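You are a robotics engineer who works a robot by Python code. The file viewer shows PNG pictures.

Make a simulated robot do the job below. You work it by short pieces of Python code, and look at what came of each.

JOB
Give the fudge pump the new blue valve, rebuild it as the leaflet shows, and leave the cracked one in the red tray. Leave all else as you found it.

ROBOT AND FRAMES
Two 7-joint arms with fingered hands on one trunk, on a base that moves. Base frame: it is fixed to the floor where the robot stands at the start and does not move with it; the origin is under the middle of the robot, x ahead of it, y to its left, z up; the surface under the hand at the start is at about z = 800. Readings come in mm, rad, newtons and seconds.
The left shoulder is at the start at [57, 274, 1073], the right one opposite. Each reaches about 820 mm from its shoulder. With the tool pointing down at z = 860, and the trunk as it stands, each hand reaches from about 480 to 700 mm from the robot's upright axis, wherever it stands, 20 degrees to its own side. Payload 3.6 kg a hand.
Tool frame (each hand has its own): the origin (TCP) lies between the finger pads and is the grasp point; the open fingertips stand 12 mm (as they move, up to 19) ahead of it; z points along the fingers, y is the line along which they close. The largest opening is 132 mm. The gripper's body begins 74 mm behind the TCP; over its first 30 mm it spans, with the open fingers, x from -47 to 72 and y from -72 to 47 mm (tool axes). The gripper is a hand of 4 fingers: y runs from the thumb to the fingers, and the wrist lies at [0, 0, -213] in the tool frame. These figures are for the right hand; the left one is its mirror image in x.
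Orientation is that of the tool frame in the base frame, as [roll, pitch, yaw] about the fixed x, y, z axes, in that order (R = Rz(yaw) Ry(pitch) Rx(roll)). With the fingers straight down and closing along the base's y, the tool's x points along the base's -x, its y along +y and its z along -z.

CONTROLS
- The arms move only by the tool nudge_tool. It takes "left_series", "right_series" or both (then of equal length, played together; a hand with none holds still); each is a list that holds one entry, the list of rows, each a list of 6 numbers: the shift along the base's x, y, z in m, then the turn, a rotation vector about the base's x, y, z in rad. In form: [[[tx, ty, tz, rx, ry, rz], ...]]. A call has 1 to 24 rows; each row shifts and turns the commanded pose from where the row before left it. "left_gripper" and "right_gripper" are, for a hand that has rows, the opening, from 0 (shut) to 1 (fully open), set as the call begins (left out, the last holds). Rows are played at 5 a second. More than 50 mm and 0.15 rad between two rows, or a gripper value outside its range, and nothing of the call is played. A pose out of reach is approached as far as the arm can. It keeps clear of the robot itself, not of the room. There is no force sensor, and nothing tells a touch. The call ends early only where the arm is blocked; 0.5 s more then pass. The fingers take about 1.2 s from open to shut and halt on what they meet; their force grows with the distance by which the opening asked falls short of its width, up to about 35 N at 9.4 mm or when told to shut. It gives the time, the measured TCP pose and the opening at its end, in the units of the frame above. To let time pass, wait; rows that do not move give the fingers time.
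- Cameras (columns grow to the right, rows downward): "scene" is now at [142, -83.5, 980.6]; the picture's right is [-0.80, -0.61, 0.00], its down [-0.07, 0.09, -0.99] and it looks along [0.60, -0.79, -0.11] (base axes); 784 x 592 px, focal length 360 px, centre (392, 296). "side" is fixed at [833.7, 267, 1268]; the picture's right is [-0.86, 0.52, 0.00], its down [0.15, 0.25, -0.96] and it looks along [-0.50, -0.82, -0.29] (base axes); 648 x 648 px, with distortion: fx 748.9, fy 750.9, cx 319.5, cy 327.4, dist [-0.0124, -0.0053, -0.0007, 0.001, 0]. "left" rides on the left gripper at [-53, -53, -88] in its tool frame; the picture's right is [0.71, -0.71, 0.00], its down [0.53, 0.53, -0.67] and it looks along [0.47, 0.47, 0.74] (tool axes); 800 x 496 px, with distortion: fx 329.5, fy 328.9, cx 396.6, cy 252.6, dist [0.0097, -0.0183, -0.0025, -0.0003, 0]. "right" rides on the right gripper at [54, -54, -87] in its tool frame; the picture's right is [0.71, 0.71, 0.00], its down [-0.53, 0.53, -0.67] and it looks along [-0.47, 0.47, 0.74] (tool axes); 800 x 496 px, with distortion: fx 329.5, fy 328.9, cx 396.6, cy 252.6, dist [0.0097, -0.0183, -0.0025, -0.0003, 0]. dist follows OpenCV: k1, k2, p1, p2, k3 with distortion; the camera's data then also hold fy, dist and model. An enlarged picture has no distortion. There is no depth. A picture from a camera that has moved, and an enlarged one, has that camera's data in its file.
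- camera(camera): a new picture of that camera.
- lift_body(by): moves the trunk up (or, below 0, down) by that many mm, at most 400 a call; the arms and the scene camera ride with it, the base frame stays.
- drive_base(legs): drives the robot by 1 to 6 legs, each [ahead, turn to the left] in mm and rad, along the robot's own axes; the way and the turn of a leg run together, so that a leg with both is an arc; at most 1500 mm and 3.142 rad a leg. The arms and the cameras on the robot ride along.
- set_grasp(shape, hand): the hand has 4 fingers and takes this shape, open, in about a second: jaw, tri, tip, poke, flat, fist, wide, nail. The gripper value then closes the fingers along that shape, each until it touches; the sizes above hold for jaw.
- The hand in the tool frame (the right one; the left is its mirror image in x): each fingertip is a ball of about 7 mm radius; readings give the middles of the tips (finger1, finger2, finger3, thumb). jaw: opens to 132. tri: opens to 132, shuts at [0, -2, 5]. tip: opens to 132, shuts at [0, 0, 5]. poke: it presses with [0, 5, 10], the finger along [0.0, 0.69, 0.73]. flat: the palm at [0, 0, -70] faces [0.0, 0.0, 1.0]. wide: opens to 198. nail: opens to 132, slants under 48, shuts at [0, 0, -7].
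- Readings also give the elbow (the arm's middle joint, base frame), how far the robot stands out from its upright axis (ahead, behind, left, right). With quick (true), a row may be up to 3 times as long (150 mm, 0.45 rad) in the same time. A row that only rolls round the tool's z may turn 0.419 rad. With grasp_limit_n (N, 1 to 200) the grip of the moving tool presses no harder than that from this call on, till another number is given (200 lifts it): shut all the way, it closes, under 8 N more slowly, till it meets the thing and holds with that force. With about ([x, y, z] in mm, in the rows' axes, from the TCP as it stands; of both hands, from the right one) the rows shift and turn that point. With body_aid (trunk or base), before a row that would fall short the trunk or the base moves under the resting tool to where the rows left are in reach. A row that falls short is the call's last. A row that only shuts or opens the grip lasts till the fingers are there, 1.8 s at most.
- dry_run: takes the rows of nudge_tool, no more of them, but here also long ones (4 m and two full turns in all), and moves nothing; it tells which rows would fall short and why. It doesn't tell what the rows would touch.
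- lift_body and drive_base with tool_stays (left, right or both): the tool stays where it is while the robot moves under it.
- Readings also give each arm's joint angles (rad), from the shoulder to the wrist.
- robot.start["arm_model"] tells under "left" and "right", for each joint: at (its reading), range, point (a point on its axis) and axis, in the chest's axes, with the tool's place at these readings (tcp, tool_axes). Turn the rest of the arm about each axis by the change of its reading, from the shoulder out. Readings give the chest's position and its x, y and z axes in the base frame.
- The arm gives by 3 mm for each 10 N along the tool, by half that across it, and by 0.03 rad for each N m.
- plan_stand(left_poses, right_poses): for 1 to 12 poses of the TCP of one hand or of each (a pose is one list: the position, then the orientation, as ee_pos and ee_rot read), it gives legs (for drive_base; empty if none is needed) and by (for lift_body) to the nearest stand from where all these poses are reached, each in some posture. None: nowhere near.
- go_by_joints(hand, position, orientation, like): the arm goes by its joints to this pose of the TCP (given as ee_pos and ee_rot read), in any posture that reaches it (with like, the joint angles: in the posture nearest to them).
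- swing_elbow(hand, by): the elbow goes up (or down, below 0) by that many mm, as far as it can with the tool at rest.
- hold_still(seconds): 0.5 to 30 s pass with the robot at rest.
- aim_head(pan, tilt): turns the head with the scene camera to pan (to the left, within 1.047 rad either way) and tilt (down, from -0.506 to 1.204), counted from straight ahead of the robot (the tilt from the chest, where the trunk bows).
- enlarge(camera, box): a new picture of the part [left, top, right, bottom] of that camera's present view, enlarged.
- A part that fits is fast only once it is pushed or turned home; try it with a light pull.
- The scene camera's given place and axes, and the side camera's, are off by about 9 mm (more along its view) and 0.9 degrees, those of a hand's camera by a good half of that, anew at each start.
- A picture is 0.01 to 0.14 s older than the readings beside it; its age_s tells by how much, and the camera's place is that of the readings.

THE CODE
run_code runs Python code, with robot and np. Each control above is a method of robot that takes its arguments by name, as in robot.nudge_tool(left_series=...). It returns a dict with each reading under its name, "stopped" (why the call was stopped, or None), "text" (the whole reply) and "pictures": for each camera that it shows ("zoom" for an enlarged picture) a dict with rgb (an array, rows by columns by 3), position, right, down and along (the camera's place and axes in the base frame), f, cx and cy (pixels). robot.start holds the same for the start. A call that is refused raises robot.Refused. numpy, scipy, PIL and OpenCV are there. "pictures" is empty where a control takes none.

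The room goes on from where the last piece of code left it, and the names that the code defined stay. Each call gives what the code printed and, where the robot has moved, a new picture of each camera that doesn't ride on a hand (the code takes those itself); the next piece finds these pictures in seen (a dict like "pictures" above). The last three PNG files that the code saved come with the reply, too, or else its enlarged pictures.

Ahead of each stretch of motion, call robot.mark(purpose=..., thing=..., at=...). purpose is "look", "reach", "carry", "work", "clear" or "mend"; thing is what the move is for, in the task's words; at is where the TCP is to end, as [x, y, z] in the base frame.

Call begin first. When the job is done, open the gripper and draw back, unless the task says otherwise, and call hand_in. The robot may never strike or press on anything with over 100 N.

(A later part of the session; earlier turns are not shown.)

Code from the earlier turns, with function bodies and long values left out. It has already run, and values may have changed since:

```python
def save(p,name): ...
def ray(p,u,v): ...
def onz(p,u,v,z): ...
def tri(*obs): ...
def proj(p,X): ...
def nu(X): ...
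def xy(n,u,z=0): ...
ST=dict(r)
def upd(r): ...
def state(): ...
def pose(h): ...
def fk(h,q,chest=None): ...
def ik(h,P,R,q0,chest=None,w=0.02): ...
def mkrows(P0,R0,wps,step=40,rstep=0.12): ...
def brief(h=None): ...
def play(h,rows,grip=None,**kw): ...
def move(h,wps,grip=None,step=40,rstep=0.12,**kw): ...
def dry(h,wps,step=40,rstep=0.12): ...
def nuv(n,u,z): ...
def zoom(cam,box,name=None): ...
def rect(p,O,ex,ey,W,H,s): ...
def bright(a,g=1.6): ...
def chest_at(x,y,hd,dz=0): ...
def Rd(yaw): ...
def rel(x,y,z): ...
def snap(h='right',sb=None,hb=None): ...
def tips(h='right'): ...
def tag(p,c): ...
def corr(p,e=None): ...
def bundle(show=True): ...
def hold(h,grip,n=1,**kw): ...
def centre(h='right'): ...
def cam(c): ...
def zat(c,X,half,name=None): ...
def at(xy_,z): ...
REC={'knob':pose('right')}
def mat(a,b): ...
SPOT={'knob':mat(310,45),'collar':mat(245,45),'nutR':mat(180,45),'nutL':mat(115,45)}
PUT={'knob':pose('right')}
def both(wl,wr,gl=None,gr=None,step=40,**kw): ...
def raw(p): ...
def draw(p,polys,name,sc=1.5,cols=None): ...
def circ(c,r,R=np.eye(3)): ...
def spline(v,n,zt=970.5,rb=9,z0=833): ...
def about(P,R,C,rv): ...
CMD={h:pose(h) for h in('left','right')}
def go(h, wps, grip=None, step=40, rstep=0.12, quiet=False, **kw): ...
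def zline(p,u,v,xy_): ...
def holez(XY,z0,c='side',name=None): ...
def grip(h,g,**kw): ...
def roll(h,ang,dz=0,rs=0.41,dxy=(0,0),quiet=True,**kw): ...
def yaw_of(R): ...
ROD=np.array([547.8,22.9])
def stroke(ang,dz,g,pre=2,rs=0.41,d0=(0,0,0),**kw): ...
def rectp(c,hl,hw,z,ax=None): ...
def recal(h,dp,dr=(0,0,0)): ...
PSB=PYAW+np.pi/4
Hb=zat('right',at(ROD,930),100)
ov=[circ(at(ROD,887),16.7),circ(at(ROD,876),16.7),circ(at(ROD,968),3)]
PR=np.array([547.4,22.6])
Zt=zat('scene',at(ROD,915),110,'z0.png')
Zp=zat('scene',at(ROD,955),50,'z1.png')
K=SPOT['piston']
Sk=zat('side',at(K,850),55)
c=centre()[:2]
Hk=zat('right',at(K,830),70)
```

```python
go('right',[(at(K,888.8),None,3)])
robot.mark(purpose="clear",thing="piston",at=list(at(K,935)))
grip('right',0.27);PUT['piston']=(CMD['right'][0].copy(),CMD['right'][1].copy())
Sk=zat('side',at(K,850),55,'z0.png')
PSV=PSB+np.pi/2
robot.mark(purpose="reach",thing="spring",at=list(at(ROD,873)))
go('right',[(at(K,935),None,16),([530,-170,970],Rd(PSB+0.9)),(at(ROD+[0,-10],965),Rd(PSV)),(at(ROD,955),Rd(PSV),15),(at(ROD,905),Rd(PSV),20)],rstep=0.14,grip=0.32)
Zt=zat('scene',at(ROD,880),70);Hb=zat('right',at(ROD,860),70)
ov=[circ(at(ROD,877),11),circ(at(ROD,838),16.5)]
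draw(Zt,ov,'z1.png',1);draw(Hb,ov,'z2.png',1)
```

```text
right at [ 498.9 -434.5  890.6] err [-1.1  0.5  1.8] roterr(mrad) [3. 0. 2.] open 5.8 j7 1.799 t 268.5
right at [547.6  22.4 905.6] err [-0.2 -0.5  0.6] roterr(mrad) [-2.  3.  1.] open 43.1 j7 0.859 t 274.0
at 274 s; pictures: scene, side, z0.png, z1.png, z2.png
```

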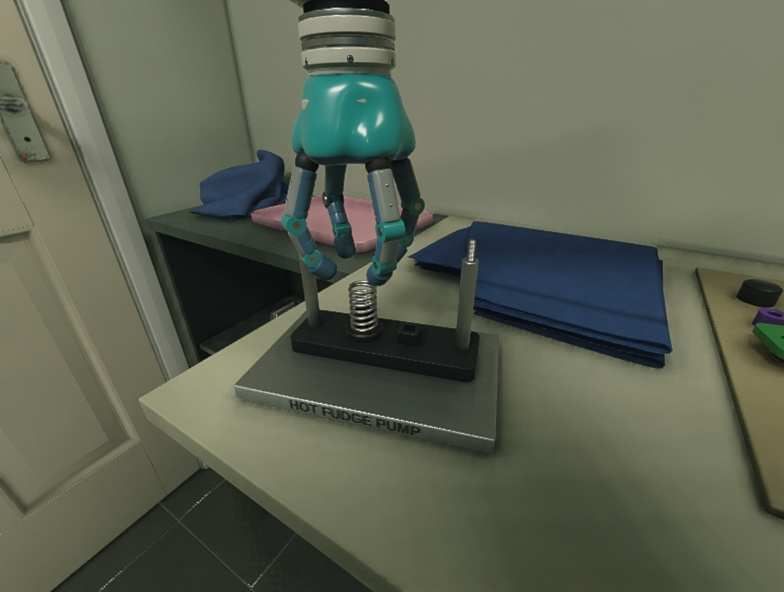

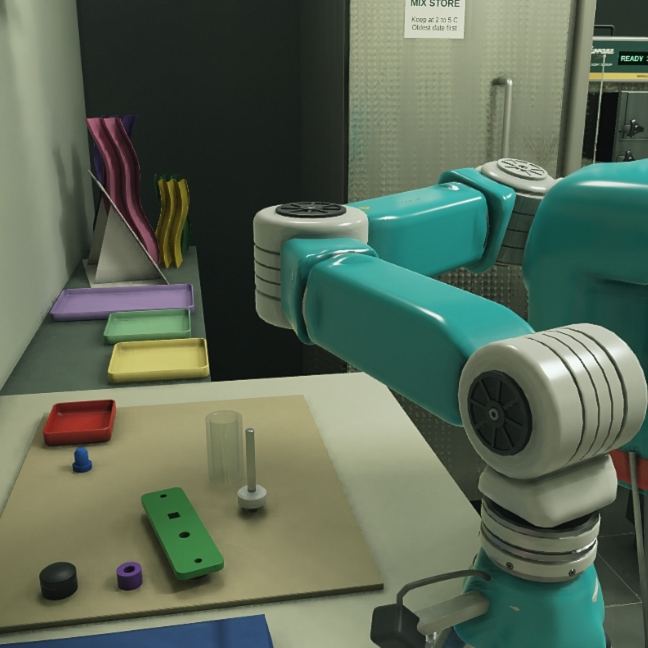

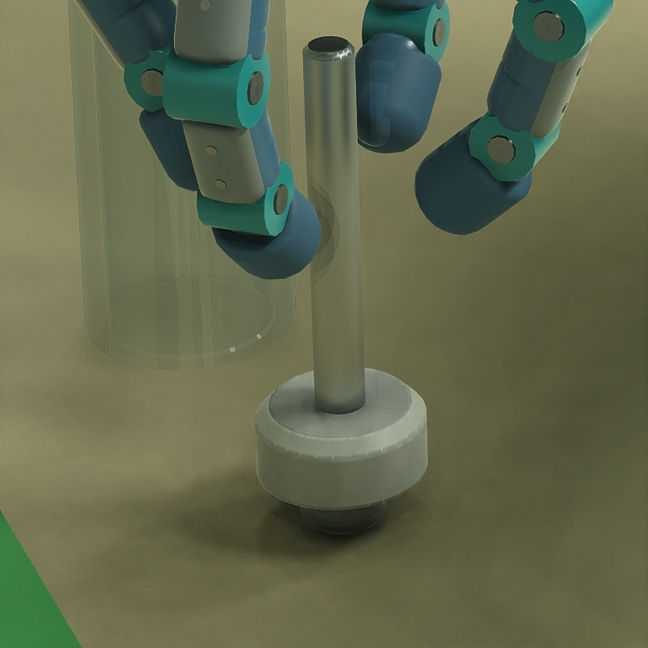

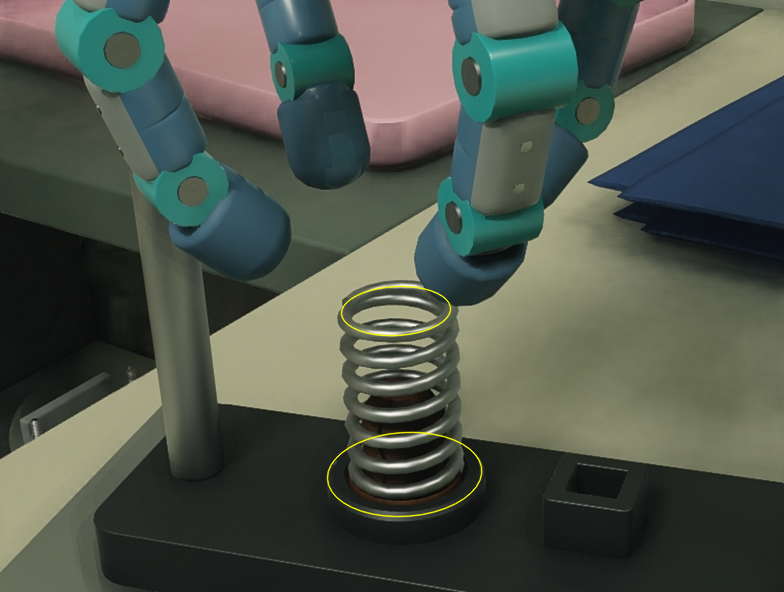

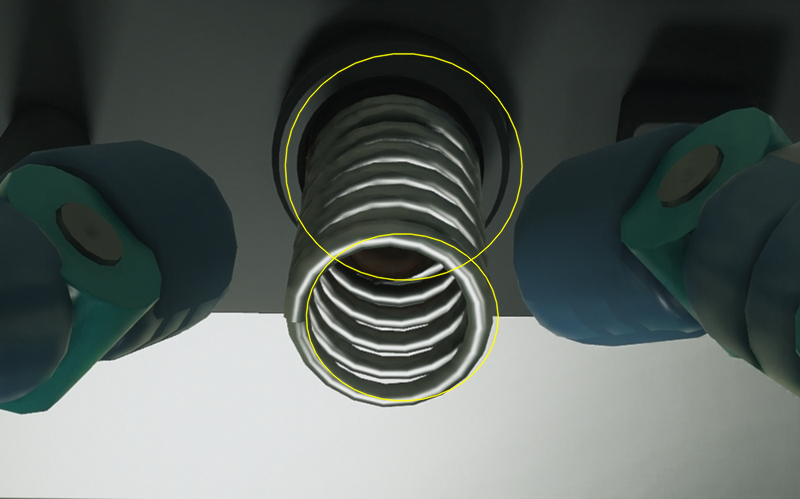

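```python
go('right',[(at(ROD,873),None,11)])
hold('right',0,grasp_limit_n=8)
REC['spring']=(CMD['right'][0].copy(),CMD['right'][1].copy())
K=SPOT['spring']
robot.mark(purpose="carry",thing="spring",at=list(at(K,843)))
go('right',[(at(ROD,900),None,7),(at(ROD,925),None,13)])
print(ST['right_fingertips'])
Zt=zat('scene',at(ROD,880),70,'z1.png');Hb=zat('right',at(ROD,880),100,'z2.png');Zv=zat('scene',at(ROD,845),30,'z0.png')
```

```text
right at [547.9  23.6 872. ] err [ 0.1  0.7 -1. ] roterr(mrad) [-2.  3.  1.] open 43.1 j7 0.855 t 275.0
right pos [548.0, 23.7, 871.9] rot [3.14, 0.001, -0.866] open 20.5 q [1.532, 0.309, -1.344, 1.382, -1.627, 1.487, 0.855]
 tips [[18.2, -0.3, 4.5], [-0.2, 18.8, 4.8], [-16.2, -0.2, 5.5], [0.3, -14.6, 5.5]] centre [547.   21.6 871.9]
right at [547.6  23.4 923.5] err [-0.2  0.5 -1.5] roterr(mrad) [-0.  2.  1.] open 21.1 j7 0.862 t 278.2
[[18.2, -0.3, 4.5], [-0.2, 18.8, 4.8], [-16.2, -0.2, 5.5], [0.4, -14.7, 4.0]]
at 278 s; pictures: scene, side, z1.png, z2.png, z0.png
```

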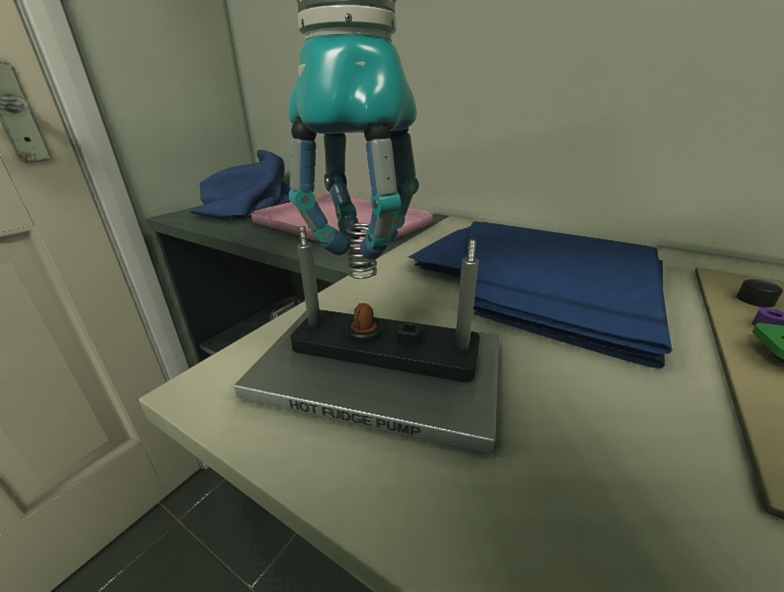

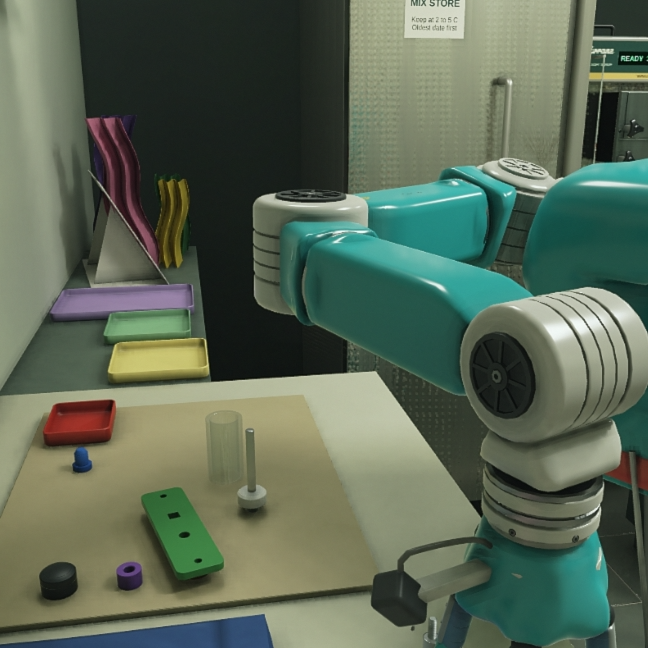

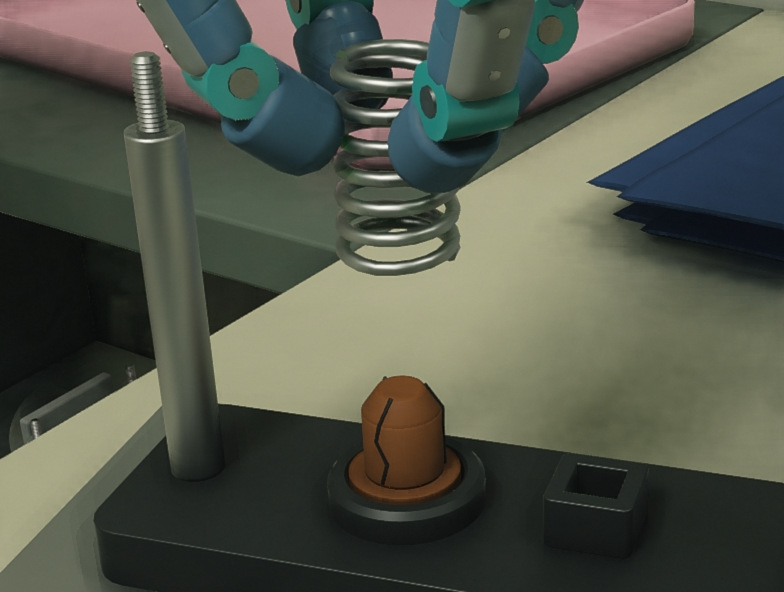

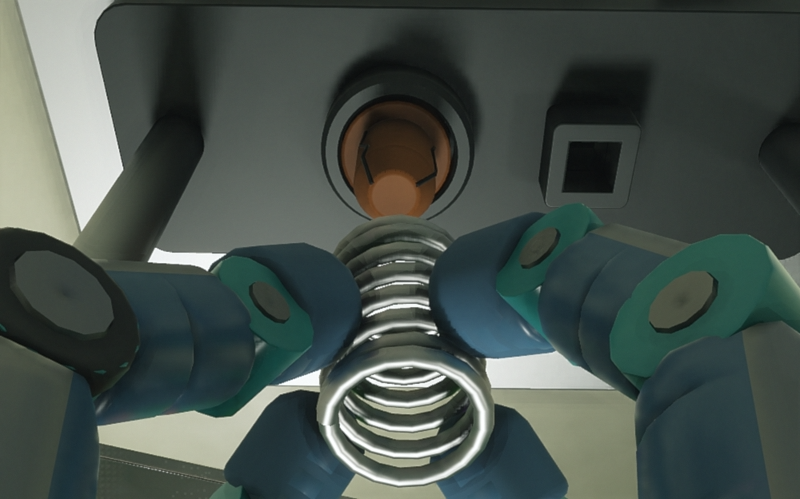

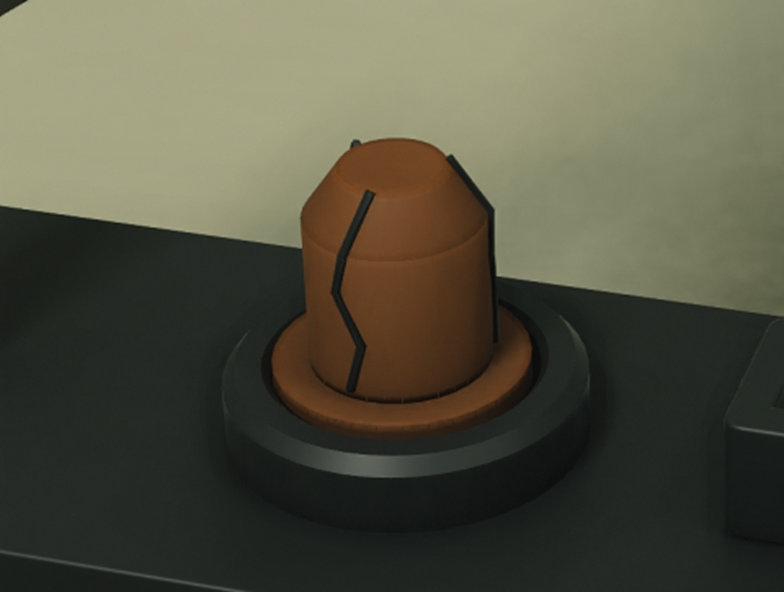

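```python
print(zline(Zv,392,166,ROD),zline(Zv,397,222,ROD),zline(Zv,403,365,ROD),zline(Zt,398,250,ROD))
go('right',[(at(ROD,978),None,25),([535,-120,975],None),(at(K+[3,30],895),None),(at(K,862),None,22),(at(K,844),None,7)])
print(ST['right_fingertips'],centre())
Sk=zat('side',at(K,825),45);c=centre()[:2];draw(Sk,[circ(at(c,807),12)],'z0.png',1)
```

```text
(858.87, array([ 0.05, -0.16])) (853.04, array([ 0.1 , -0.34])) (837.72, array([ 0.06, -0.2 ])) (890.23, array([ 0.31, -1.08]))
right at [ 508.3 -304.7  844.1] err [0.3 0.3 0.1] roterr(mrad) [-0.  2.  1.] open 21.1 j7 0.684 t 282.2
[[18.2, -0.3, 4.5], [0.1, 18.0, 5.0], [-16.2, -0.2, 5.5], [-0.5, -14.5, 4.9]] [ 507.6 -306.6  844.1]
at 282 s; pictures: scene, side, z0.png
```

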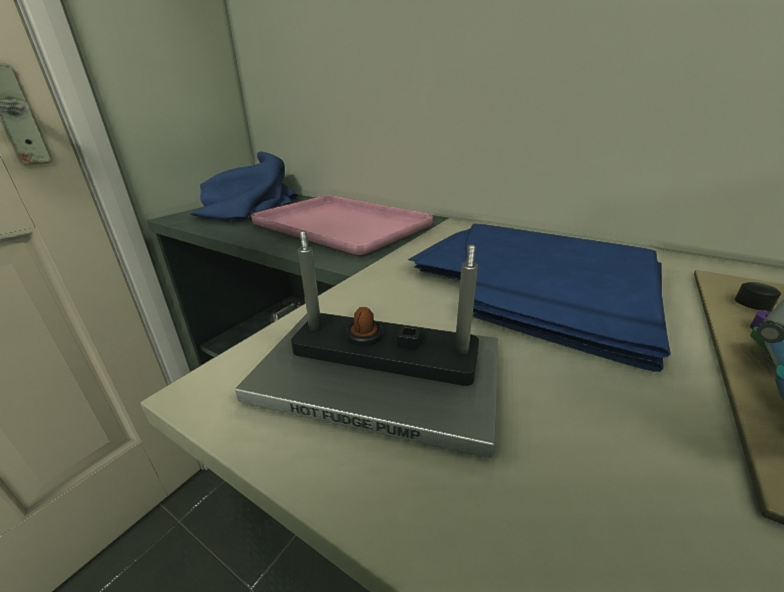

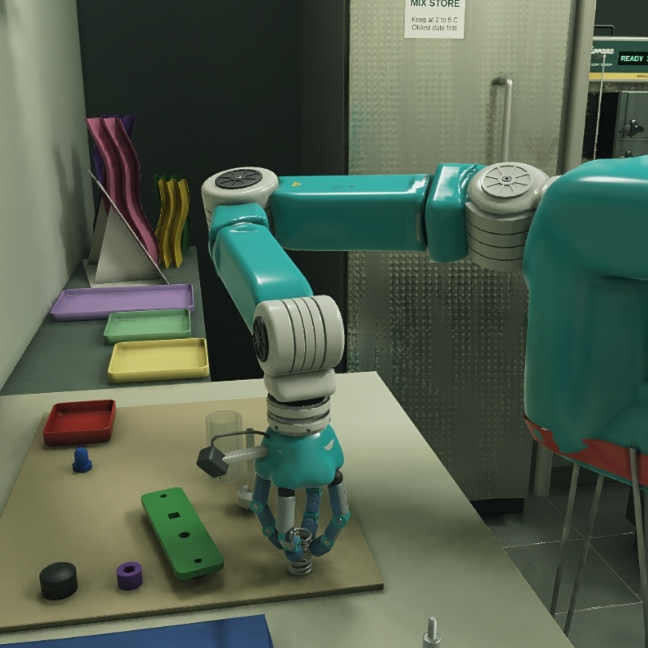

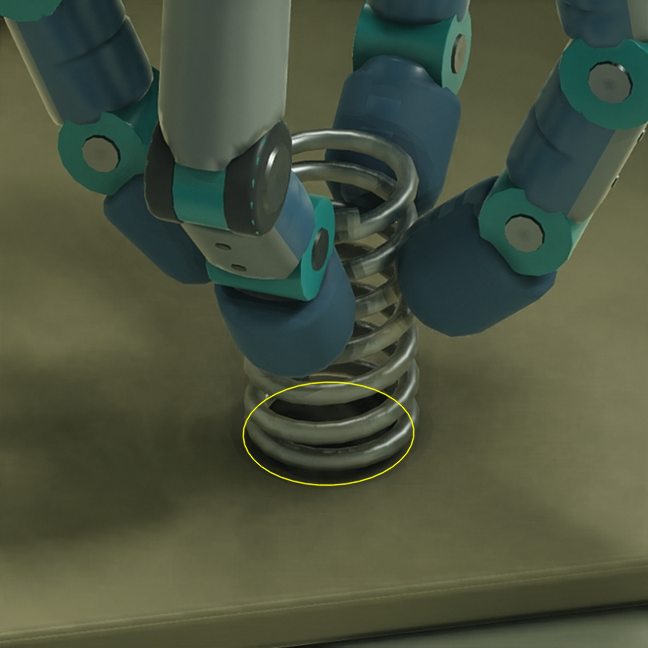

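```python
go('right',[(at(K,842),None,3)])
robot.mark(purpose="clear",thing="spring",at=list(at(K,875)))
grip('right',0.32);PUT['spring']=(CMD['right'][0].copy(),CMD['right'][1].copy())
VS=np.array([547.6,22.9])
robot.mark(purpose="reach",thing="cracked valve",at=list(at(VS,853.5)))
go('right',[(at(K,876),None,16),([530,-140,965],None),(at(VS+[0,-10],965),None),(at(VS,955),None,15),(at(VS,872),None,20)],grip=None)
Zt=zat('scene',at(ROD,895),90,'z1.png');Hb=zat('right',at(ROD,850),70)
draw(Hb,[circ(at(VS,858.9),5),circ(at(VS,837.7),13)],'z2.png',1);Sk=zat('side',at(K,825),45,'z0.png')
```

```text
right at [ 508.3 -304.5  842.1] err [0.3 0.5 0.1] roterr(mrad) [-0.  2.  1.] open 21.7 j7 0.686 t 282.6
right at [547.2  22.1 872.2] err [-0.4 -0.8  0.2] roterr(mrad) [-2.  3. -0.] open 42.7 j7 0.859 t 287.8
at 288 s; pictures: scene, side, z1.png, z2.png, z0.png
```

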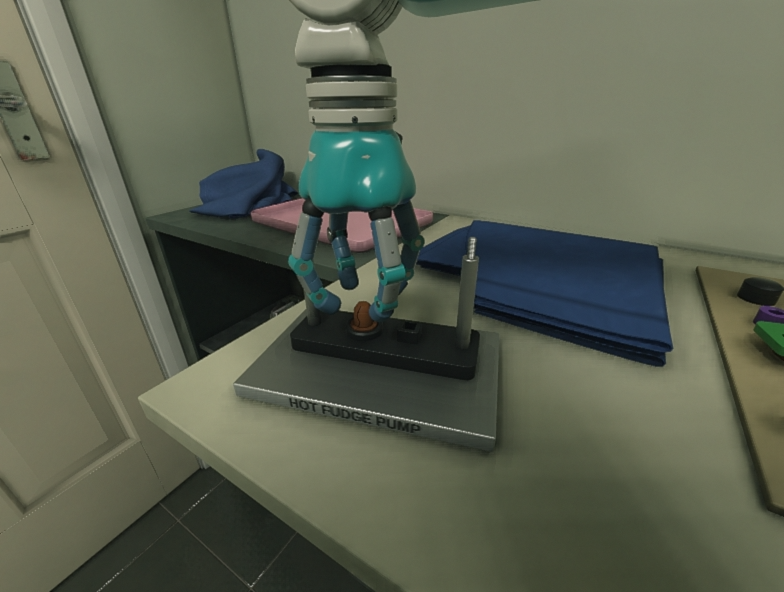

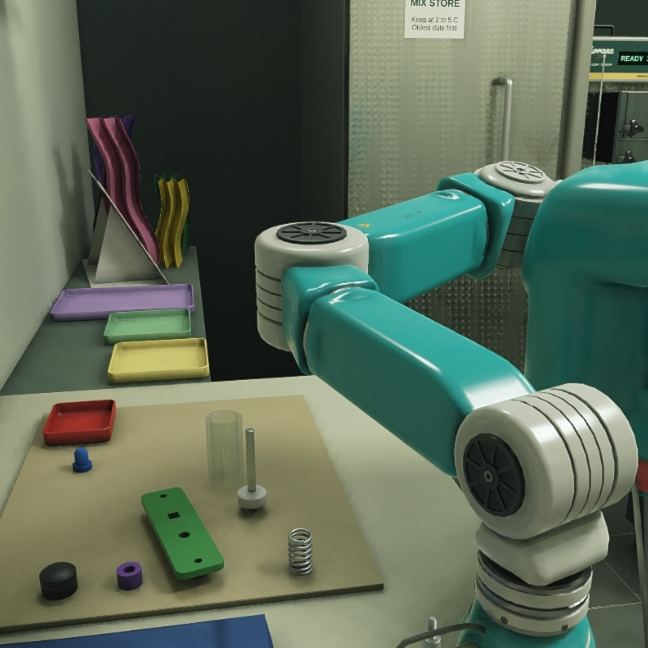

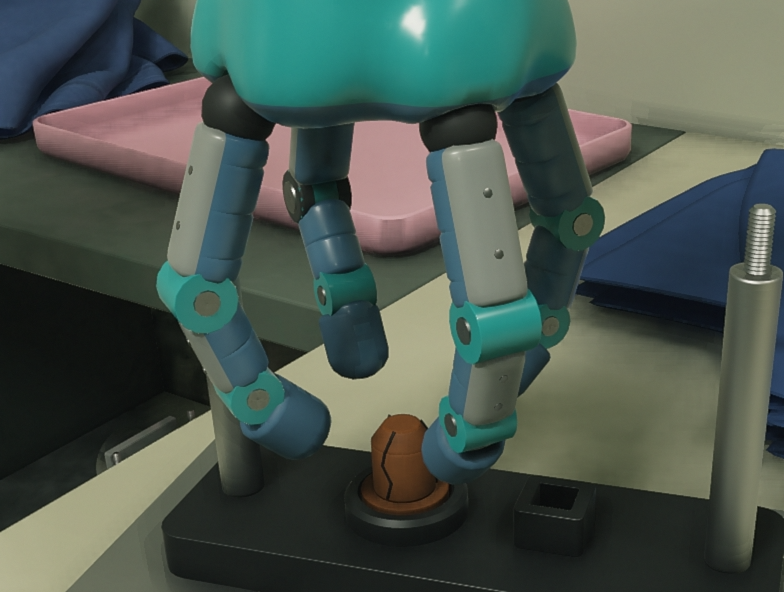

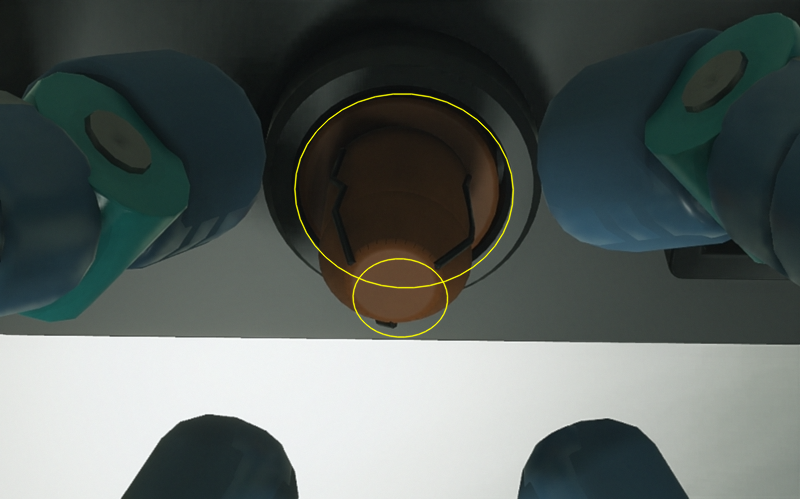

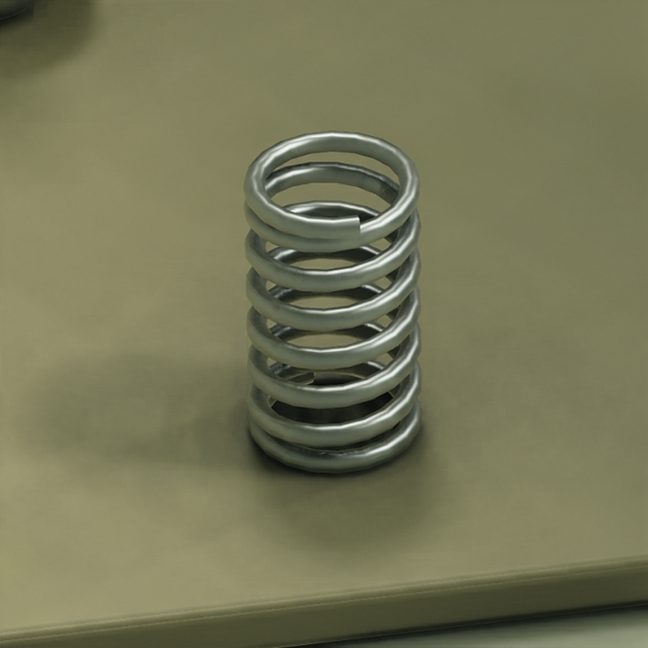

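```python
go('right',[(at(VS,854),None,7)],grip=0.26)
hold('right',0,grasp_limit_n=12)
REC['valve']=(CMD['right'][0].copy(),CMD['right'][1].copy())
Hv0=zat('right',at(VS,850),70,'z2.png')
robot.mark(purpose="carry",thing="cracked valve",at=[610,-775,838])
go('right',[(at(VS,866),None,4),(at(VS,900),None,17)])
print(ST['right_fingertips'])
Zt=zat('scene',at(ROD,860),50,'z1.png')
St=zat('side',[612,-780,815],50,'z0.png')
```

```text
right at [547.   23.7 853.9] err [-0.6  0.8 -0.1] roterr(mrad) [-2.  3.  1.] open 34.3 j7 0.852 t 288.9
right pos [546.9, 23.8, 853.9] rot [3.14, 0.001, -0.866] open 11.7 q [1.511, 0.297, -1.367, 1.372, -1.646, 1.457, 0.853]
 tips [[12.2, -0.2, 5.2], [-0.5, 12.4, 4.3], [-11.2, -0.1, 5.4], [0.0, -11.7, 4.4]] centre [547.   23.2 853.9]
right at [544.5  23.9 899.3] err [-3.1  1.  -0.7] roterr(mrad) [-2.  3.  1.] open 11.8 j7 0.869 t 292.1
[[12.2, -0.2, 5.2], [-0.5, 12.4, 4.3], [-11.2, -0.1, 5.4], [0.0, -11.7, 4.4]]
at 292 s; pictures: scene, side, z2.png, z1.png, z0.png
```

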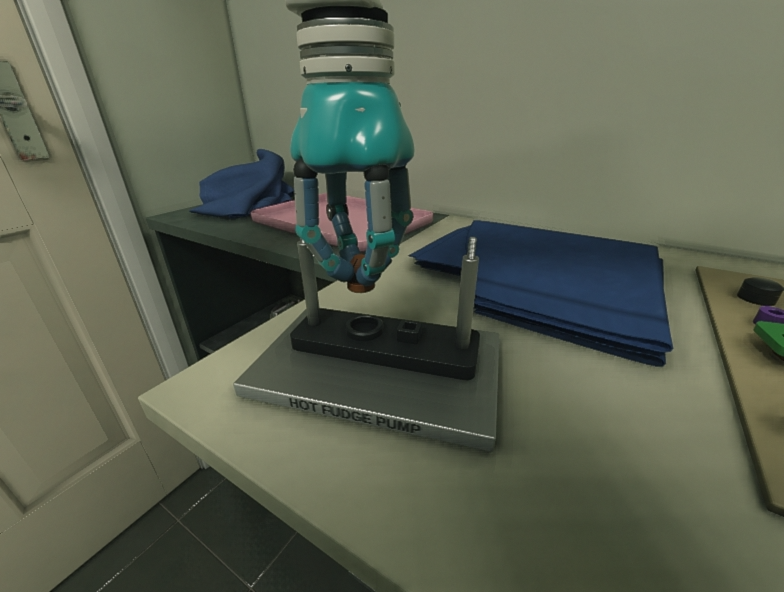

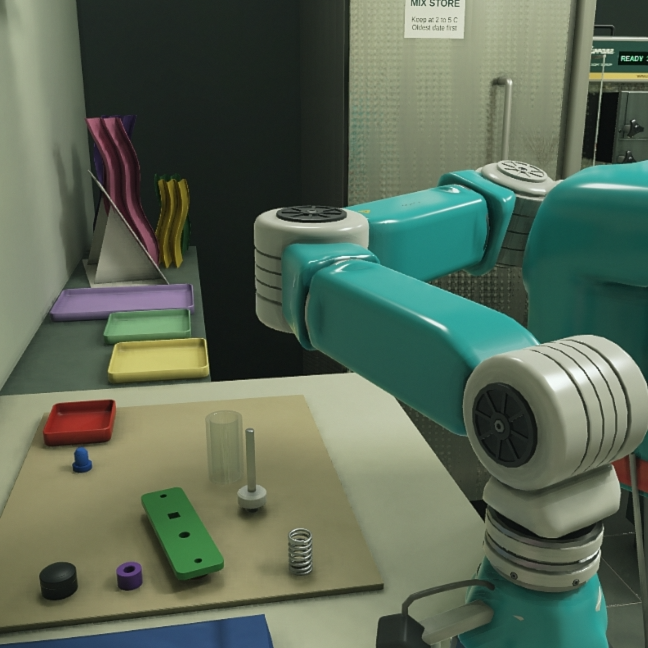

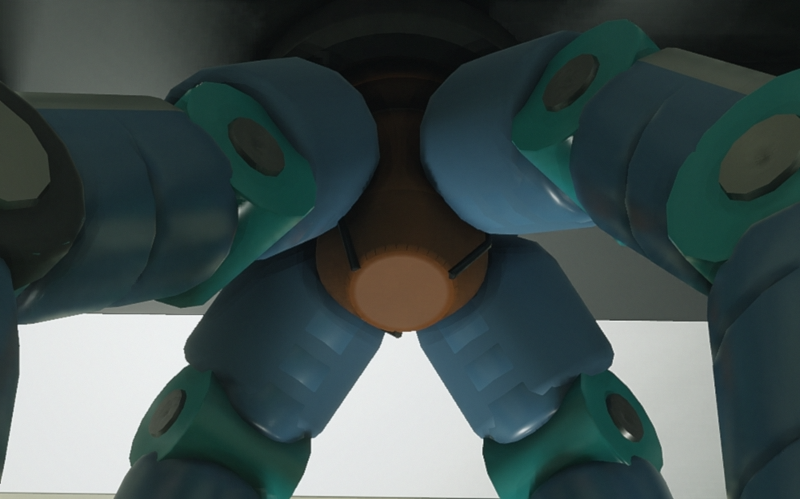

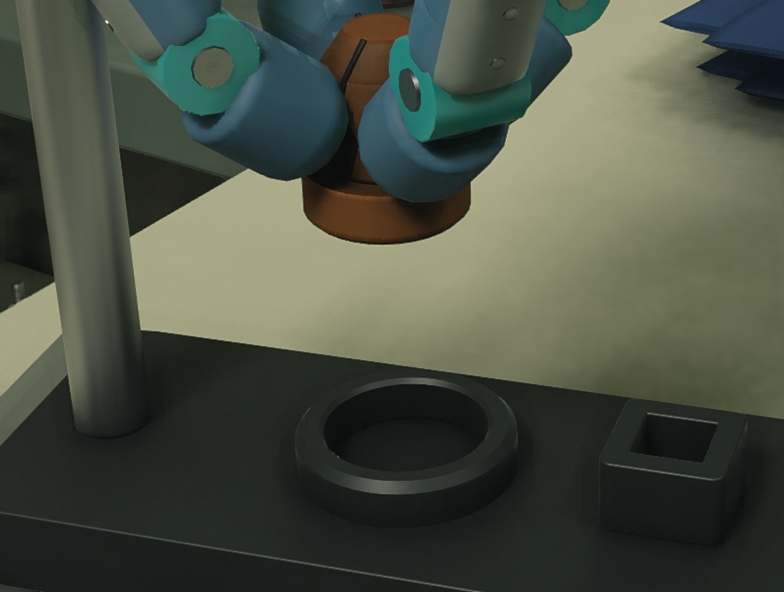

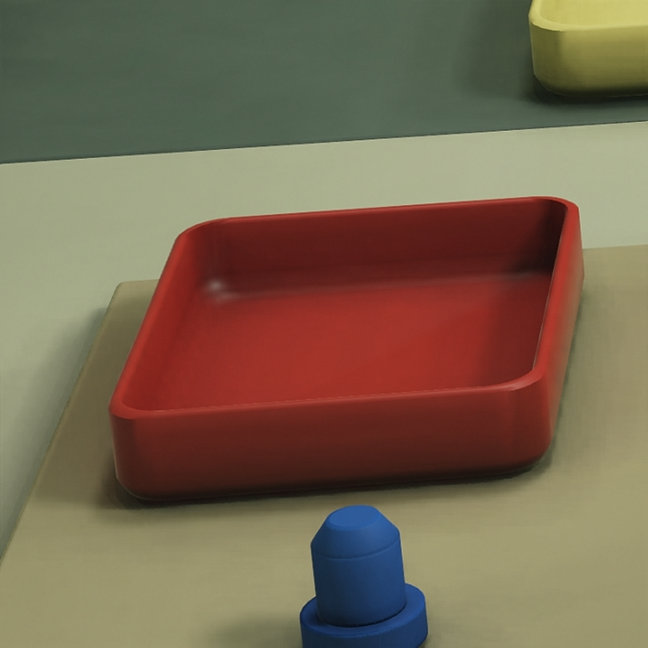

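```python
cs=np.array([onz(St,*uv,829) for uv in[(108,418),(548,385),(582,197),(180,220)]]);print(cs,cs.mean(0))
print(onz(St,130,503,807),onz(St,545,470,807))
NV=onz(St,354,519,834.4)[:2];print('new valve',NV)
print('seat',zline(Zt,406,428,VS))
TR=cs.mean(0)[:2]+[-5,8]
PST=PSV-0.5
wps=[(at(VS,968),Rd(PSV),28),([590,-330,965],Rd(PSV-0.2)),(at(TR+[0,70],900),Rd(PST)),(at(TR,865),Rd(PST),30),(at(TR,836),Rd(PST),10)]
dry('right',wps)
```

```text
[[ 669.72 -723.22  829.  ]
 [ 585.98 -691.73  829.  ]
 [ 549.2  -790.67  829.  ]
 [ 632.7  -825.05  829.  ]] [ 609.4  -757.67  829.  ]
[ 666.74 -727.05  807.  ] [ 586.82 -697.33  807.  ]
new valve [ 639.96 -637.52]
seat (837.71, array([ 0.16, -0.53]))
every row is in reach
right fingertips at the last pose, as now bent (base frame): [[609.0, -763.0, 831.0], [595.0, -752.0, 831.0], [604.0, -739.0, 831.0], [618.0, -747.0, 831.0]]
at 292 s; pictures: scene, side
```

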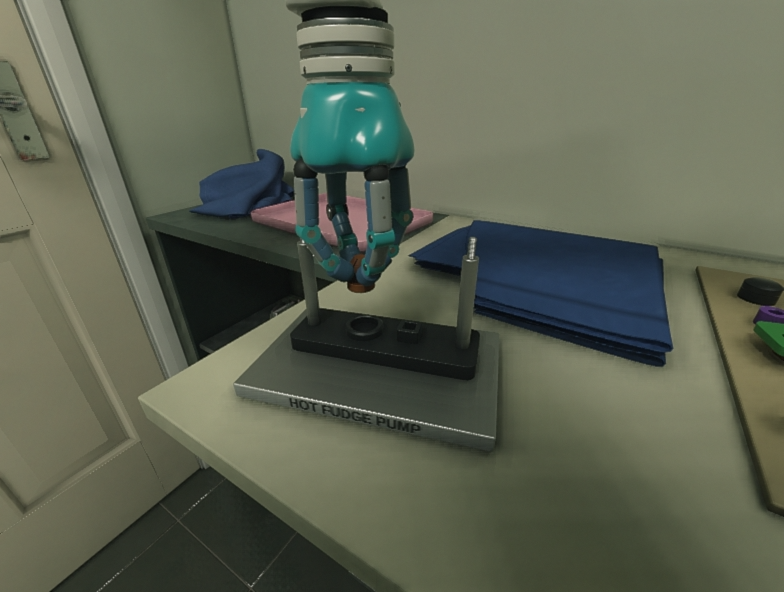

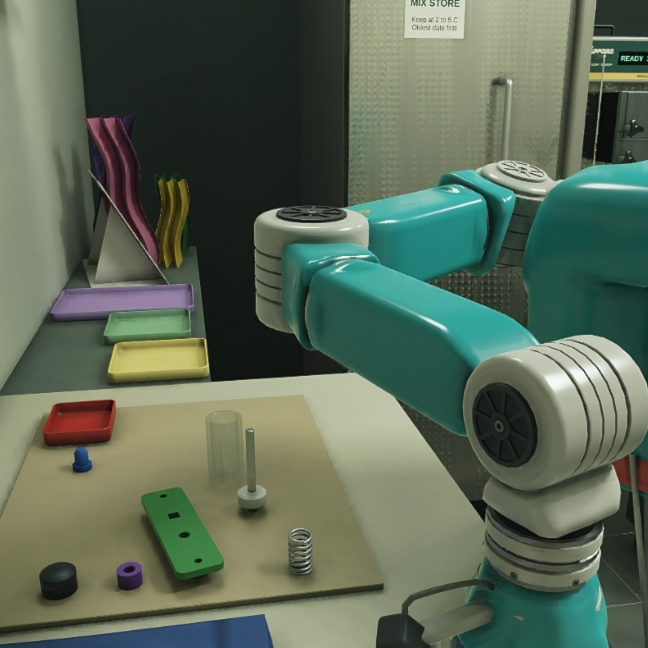

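```python
s=corr(cam('scene'));print('wall',nu(onz(s,700,251,800)))
TR=np.array([608.,-755.]);PST=0.85
wps=[(at(VS,968),Rd(PSV),28),([590,-330,965],Rd(PSV-0.8)),(at(TR+[0,70],900),Rd(PST)),(at(TR,865),Rd(PST),30),(at(TR,836),Rd(PST),10)]
robot.mark(purpose="carry",thing="cracked valve",at=list(at(TR,833)))
go('right',wps,rstep=0.14)
St2=zat('side',at(TR,825),45,'z0.png');Ht=zat('right',at(TR,815),200,'z1.png')
```

```text
wall [1005.  -91.  800.]
right at [ 607.1 -755.3  836.2] err [-0.9 -0.3  0.2] roterr(mrad) [ 2. -7. -0.] open 11.7 j7 0.318 t 298.6
at 299 s; pictures: scene, side, z0.png, z1.png
```

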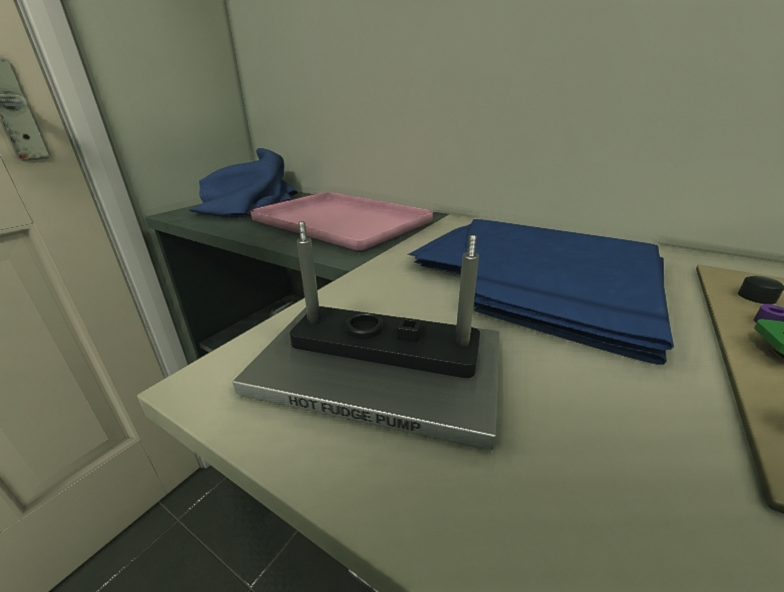

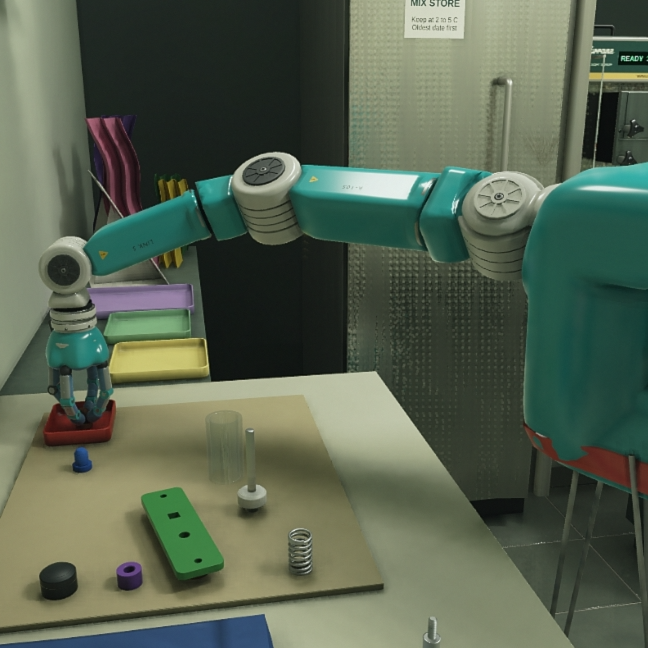

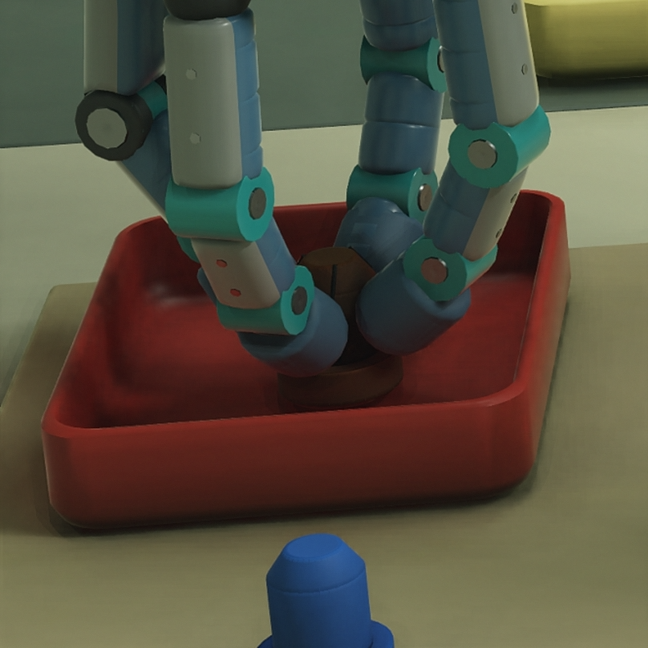

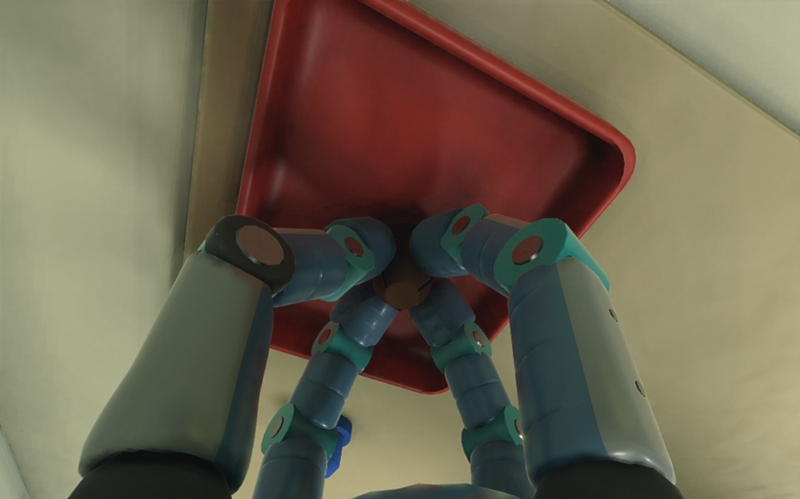

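```python
go('right',[(at(TR,832.3),None,4)])
robot.mark(purpose="clear",thing="cracked valve",at=list(at(TR,865)))
grip('right',0.25)
robot.mark(purpose="reach",thing="new blue valve",at=list(at(NV,829.5)))
go('right',[(at(TR,866),None,17),(at(NV,866),Rd(PST+0.35),30),(at(NV,856),None,10)])
St2=zat('side',at((TR+NV)/2,825),55,'z0.png');Ht=zat('right',at(NV,825),70)
draw(Ht,[circ(at(NV,834.4),5),circ(at(NV,813),12)],'z1.png',1)
```

```text
right at [ 606.6 -754.2  834.6] err [-1.4  0.8  2.3] roterr(mrad) [ 2. -7. -0.] open 11.7 j7 0.319 t 299.3
right at [ 640.9 -637.9  854.6] err [ 0.9 -0.4 -1.4] roterr(mrad) [5. 1. 5.] open 33.0 j7 0.408 t 302.5
at 302 s; pictures: scene, side, z0.png, z1.png
```

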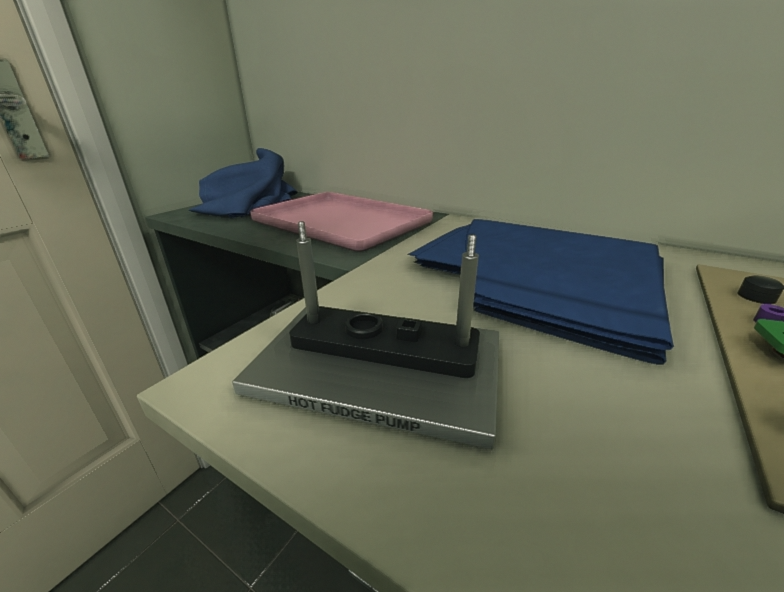

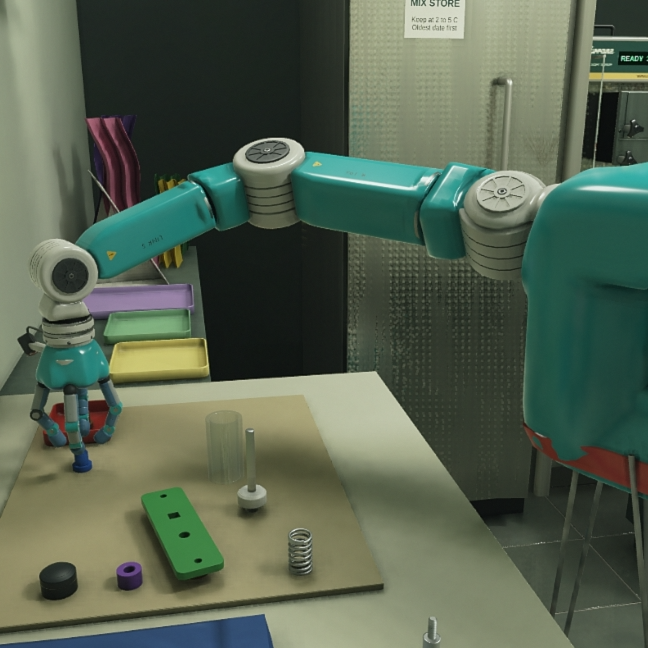

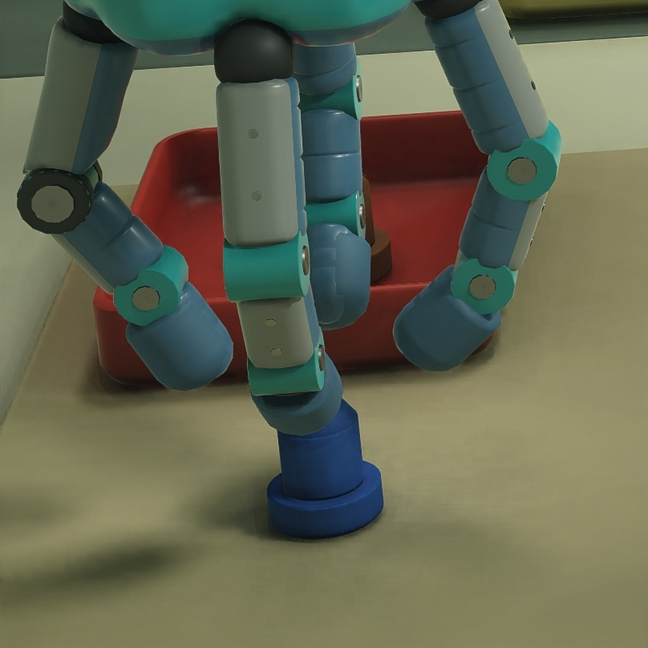

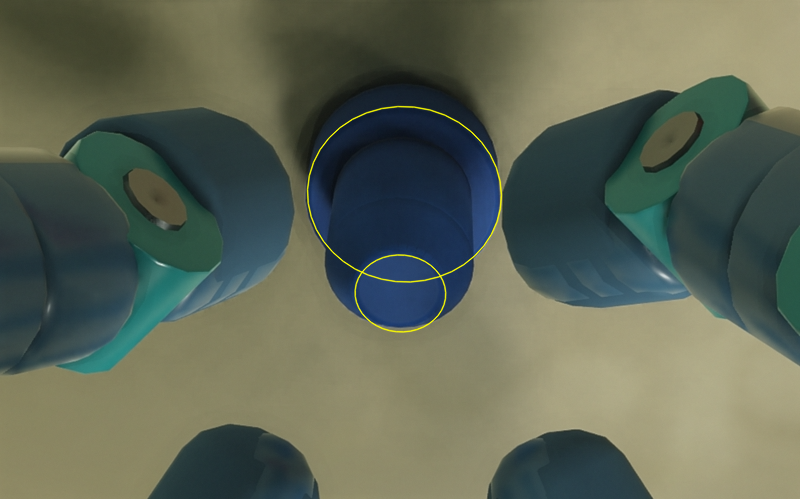

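```python
go('right',[(at(NV,829.8),None,9)])
hold('right',0,grasp_limit_n=12)
robot.mark(purpose="carry",thing="new blue valve",at=list(at(VS,854)))
go('right',[(at(NV,860),None,15),([610,-480,945],Rd(1.5)),([560,-130,968],Rd(PSV-0.1)),(at(VS+[0,-10],968),Rd(PSV)),(at(VS,958),None,15),(at(VS,880),None,22),(at(VS,866),None,7)],rstep=0.14)
print(ST['right_fingertips'],centre())
Zt=zat('scene',at(VS,845),30);Hb=zat('right',at(VS,845),70)
ov=[circ(at(VS,837.7),13),circ(at(VS,843.5),12)]
draw(Zt,ov,'z0.png',1);draw(Hb,ov,'z1.png',1);St2=zat('side',at(TR,825),45,'z2.png')
```

```text
right at [ 639.3 -635.6  829.4] err [-0.7  1.9 -0.4] roterr(mrad) [ 6. -2.  5.] open 33.0 j7 0.401 t 303.4
right pos [639.1, -635.6, 829.6] rot [3.141, 0.004, -1.939] open 13.9 q [0.951, 1.569, -1.309, 1.241, -1.302, 1.185, 0.403]
 tips [[13.2, -0.2, 5.5], [-0.2, 14.3, 4.8], [-10.4, 0.0, 3.9], [-0.5, -10.9, 4.6]] centre [ 637.  -636.3  829.6]
right at [547.2  23.1 865.7] err [-0.4  0.2 -0.3] roterr(mrad) [ 4.  9. -2.] open 13.2 j7 0.857 t 311.6
[[14.3, 0.6, 5.2], [-0.2, 13.8, 4.4], [-10.4, 0.0, 3.9], [-0.1, -11.1, 3.3]] [547.4  20.7 865.7]
at 312 s; pictures: scene, side, z0.png, z1.png, z2.png
```

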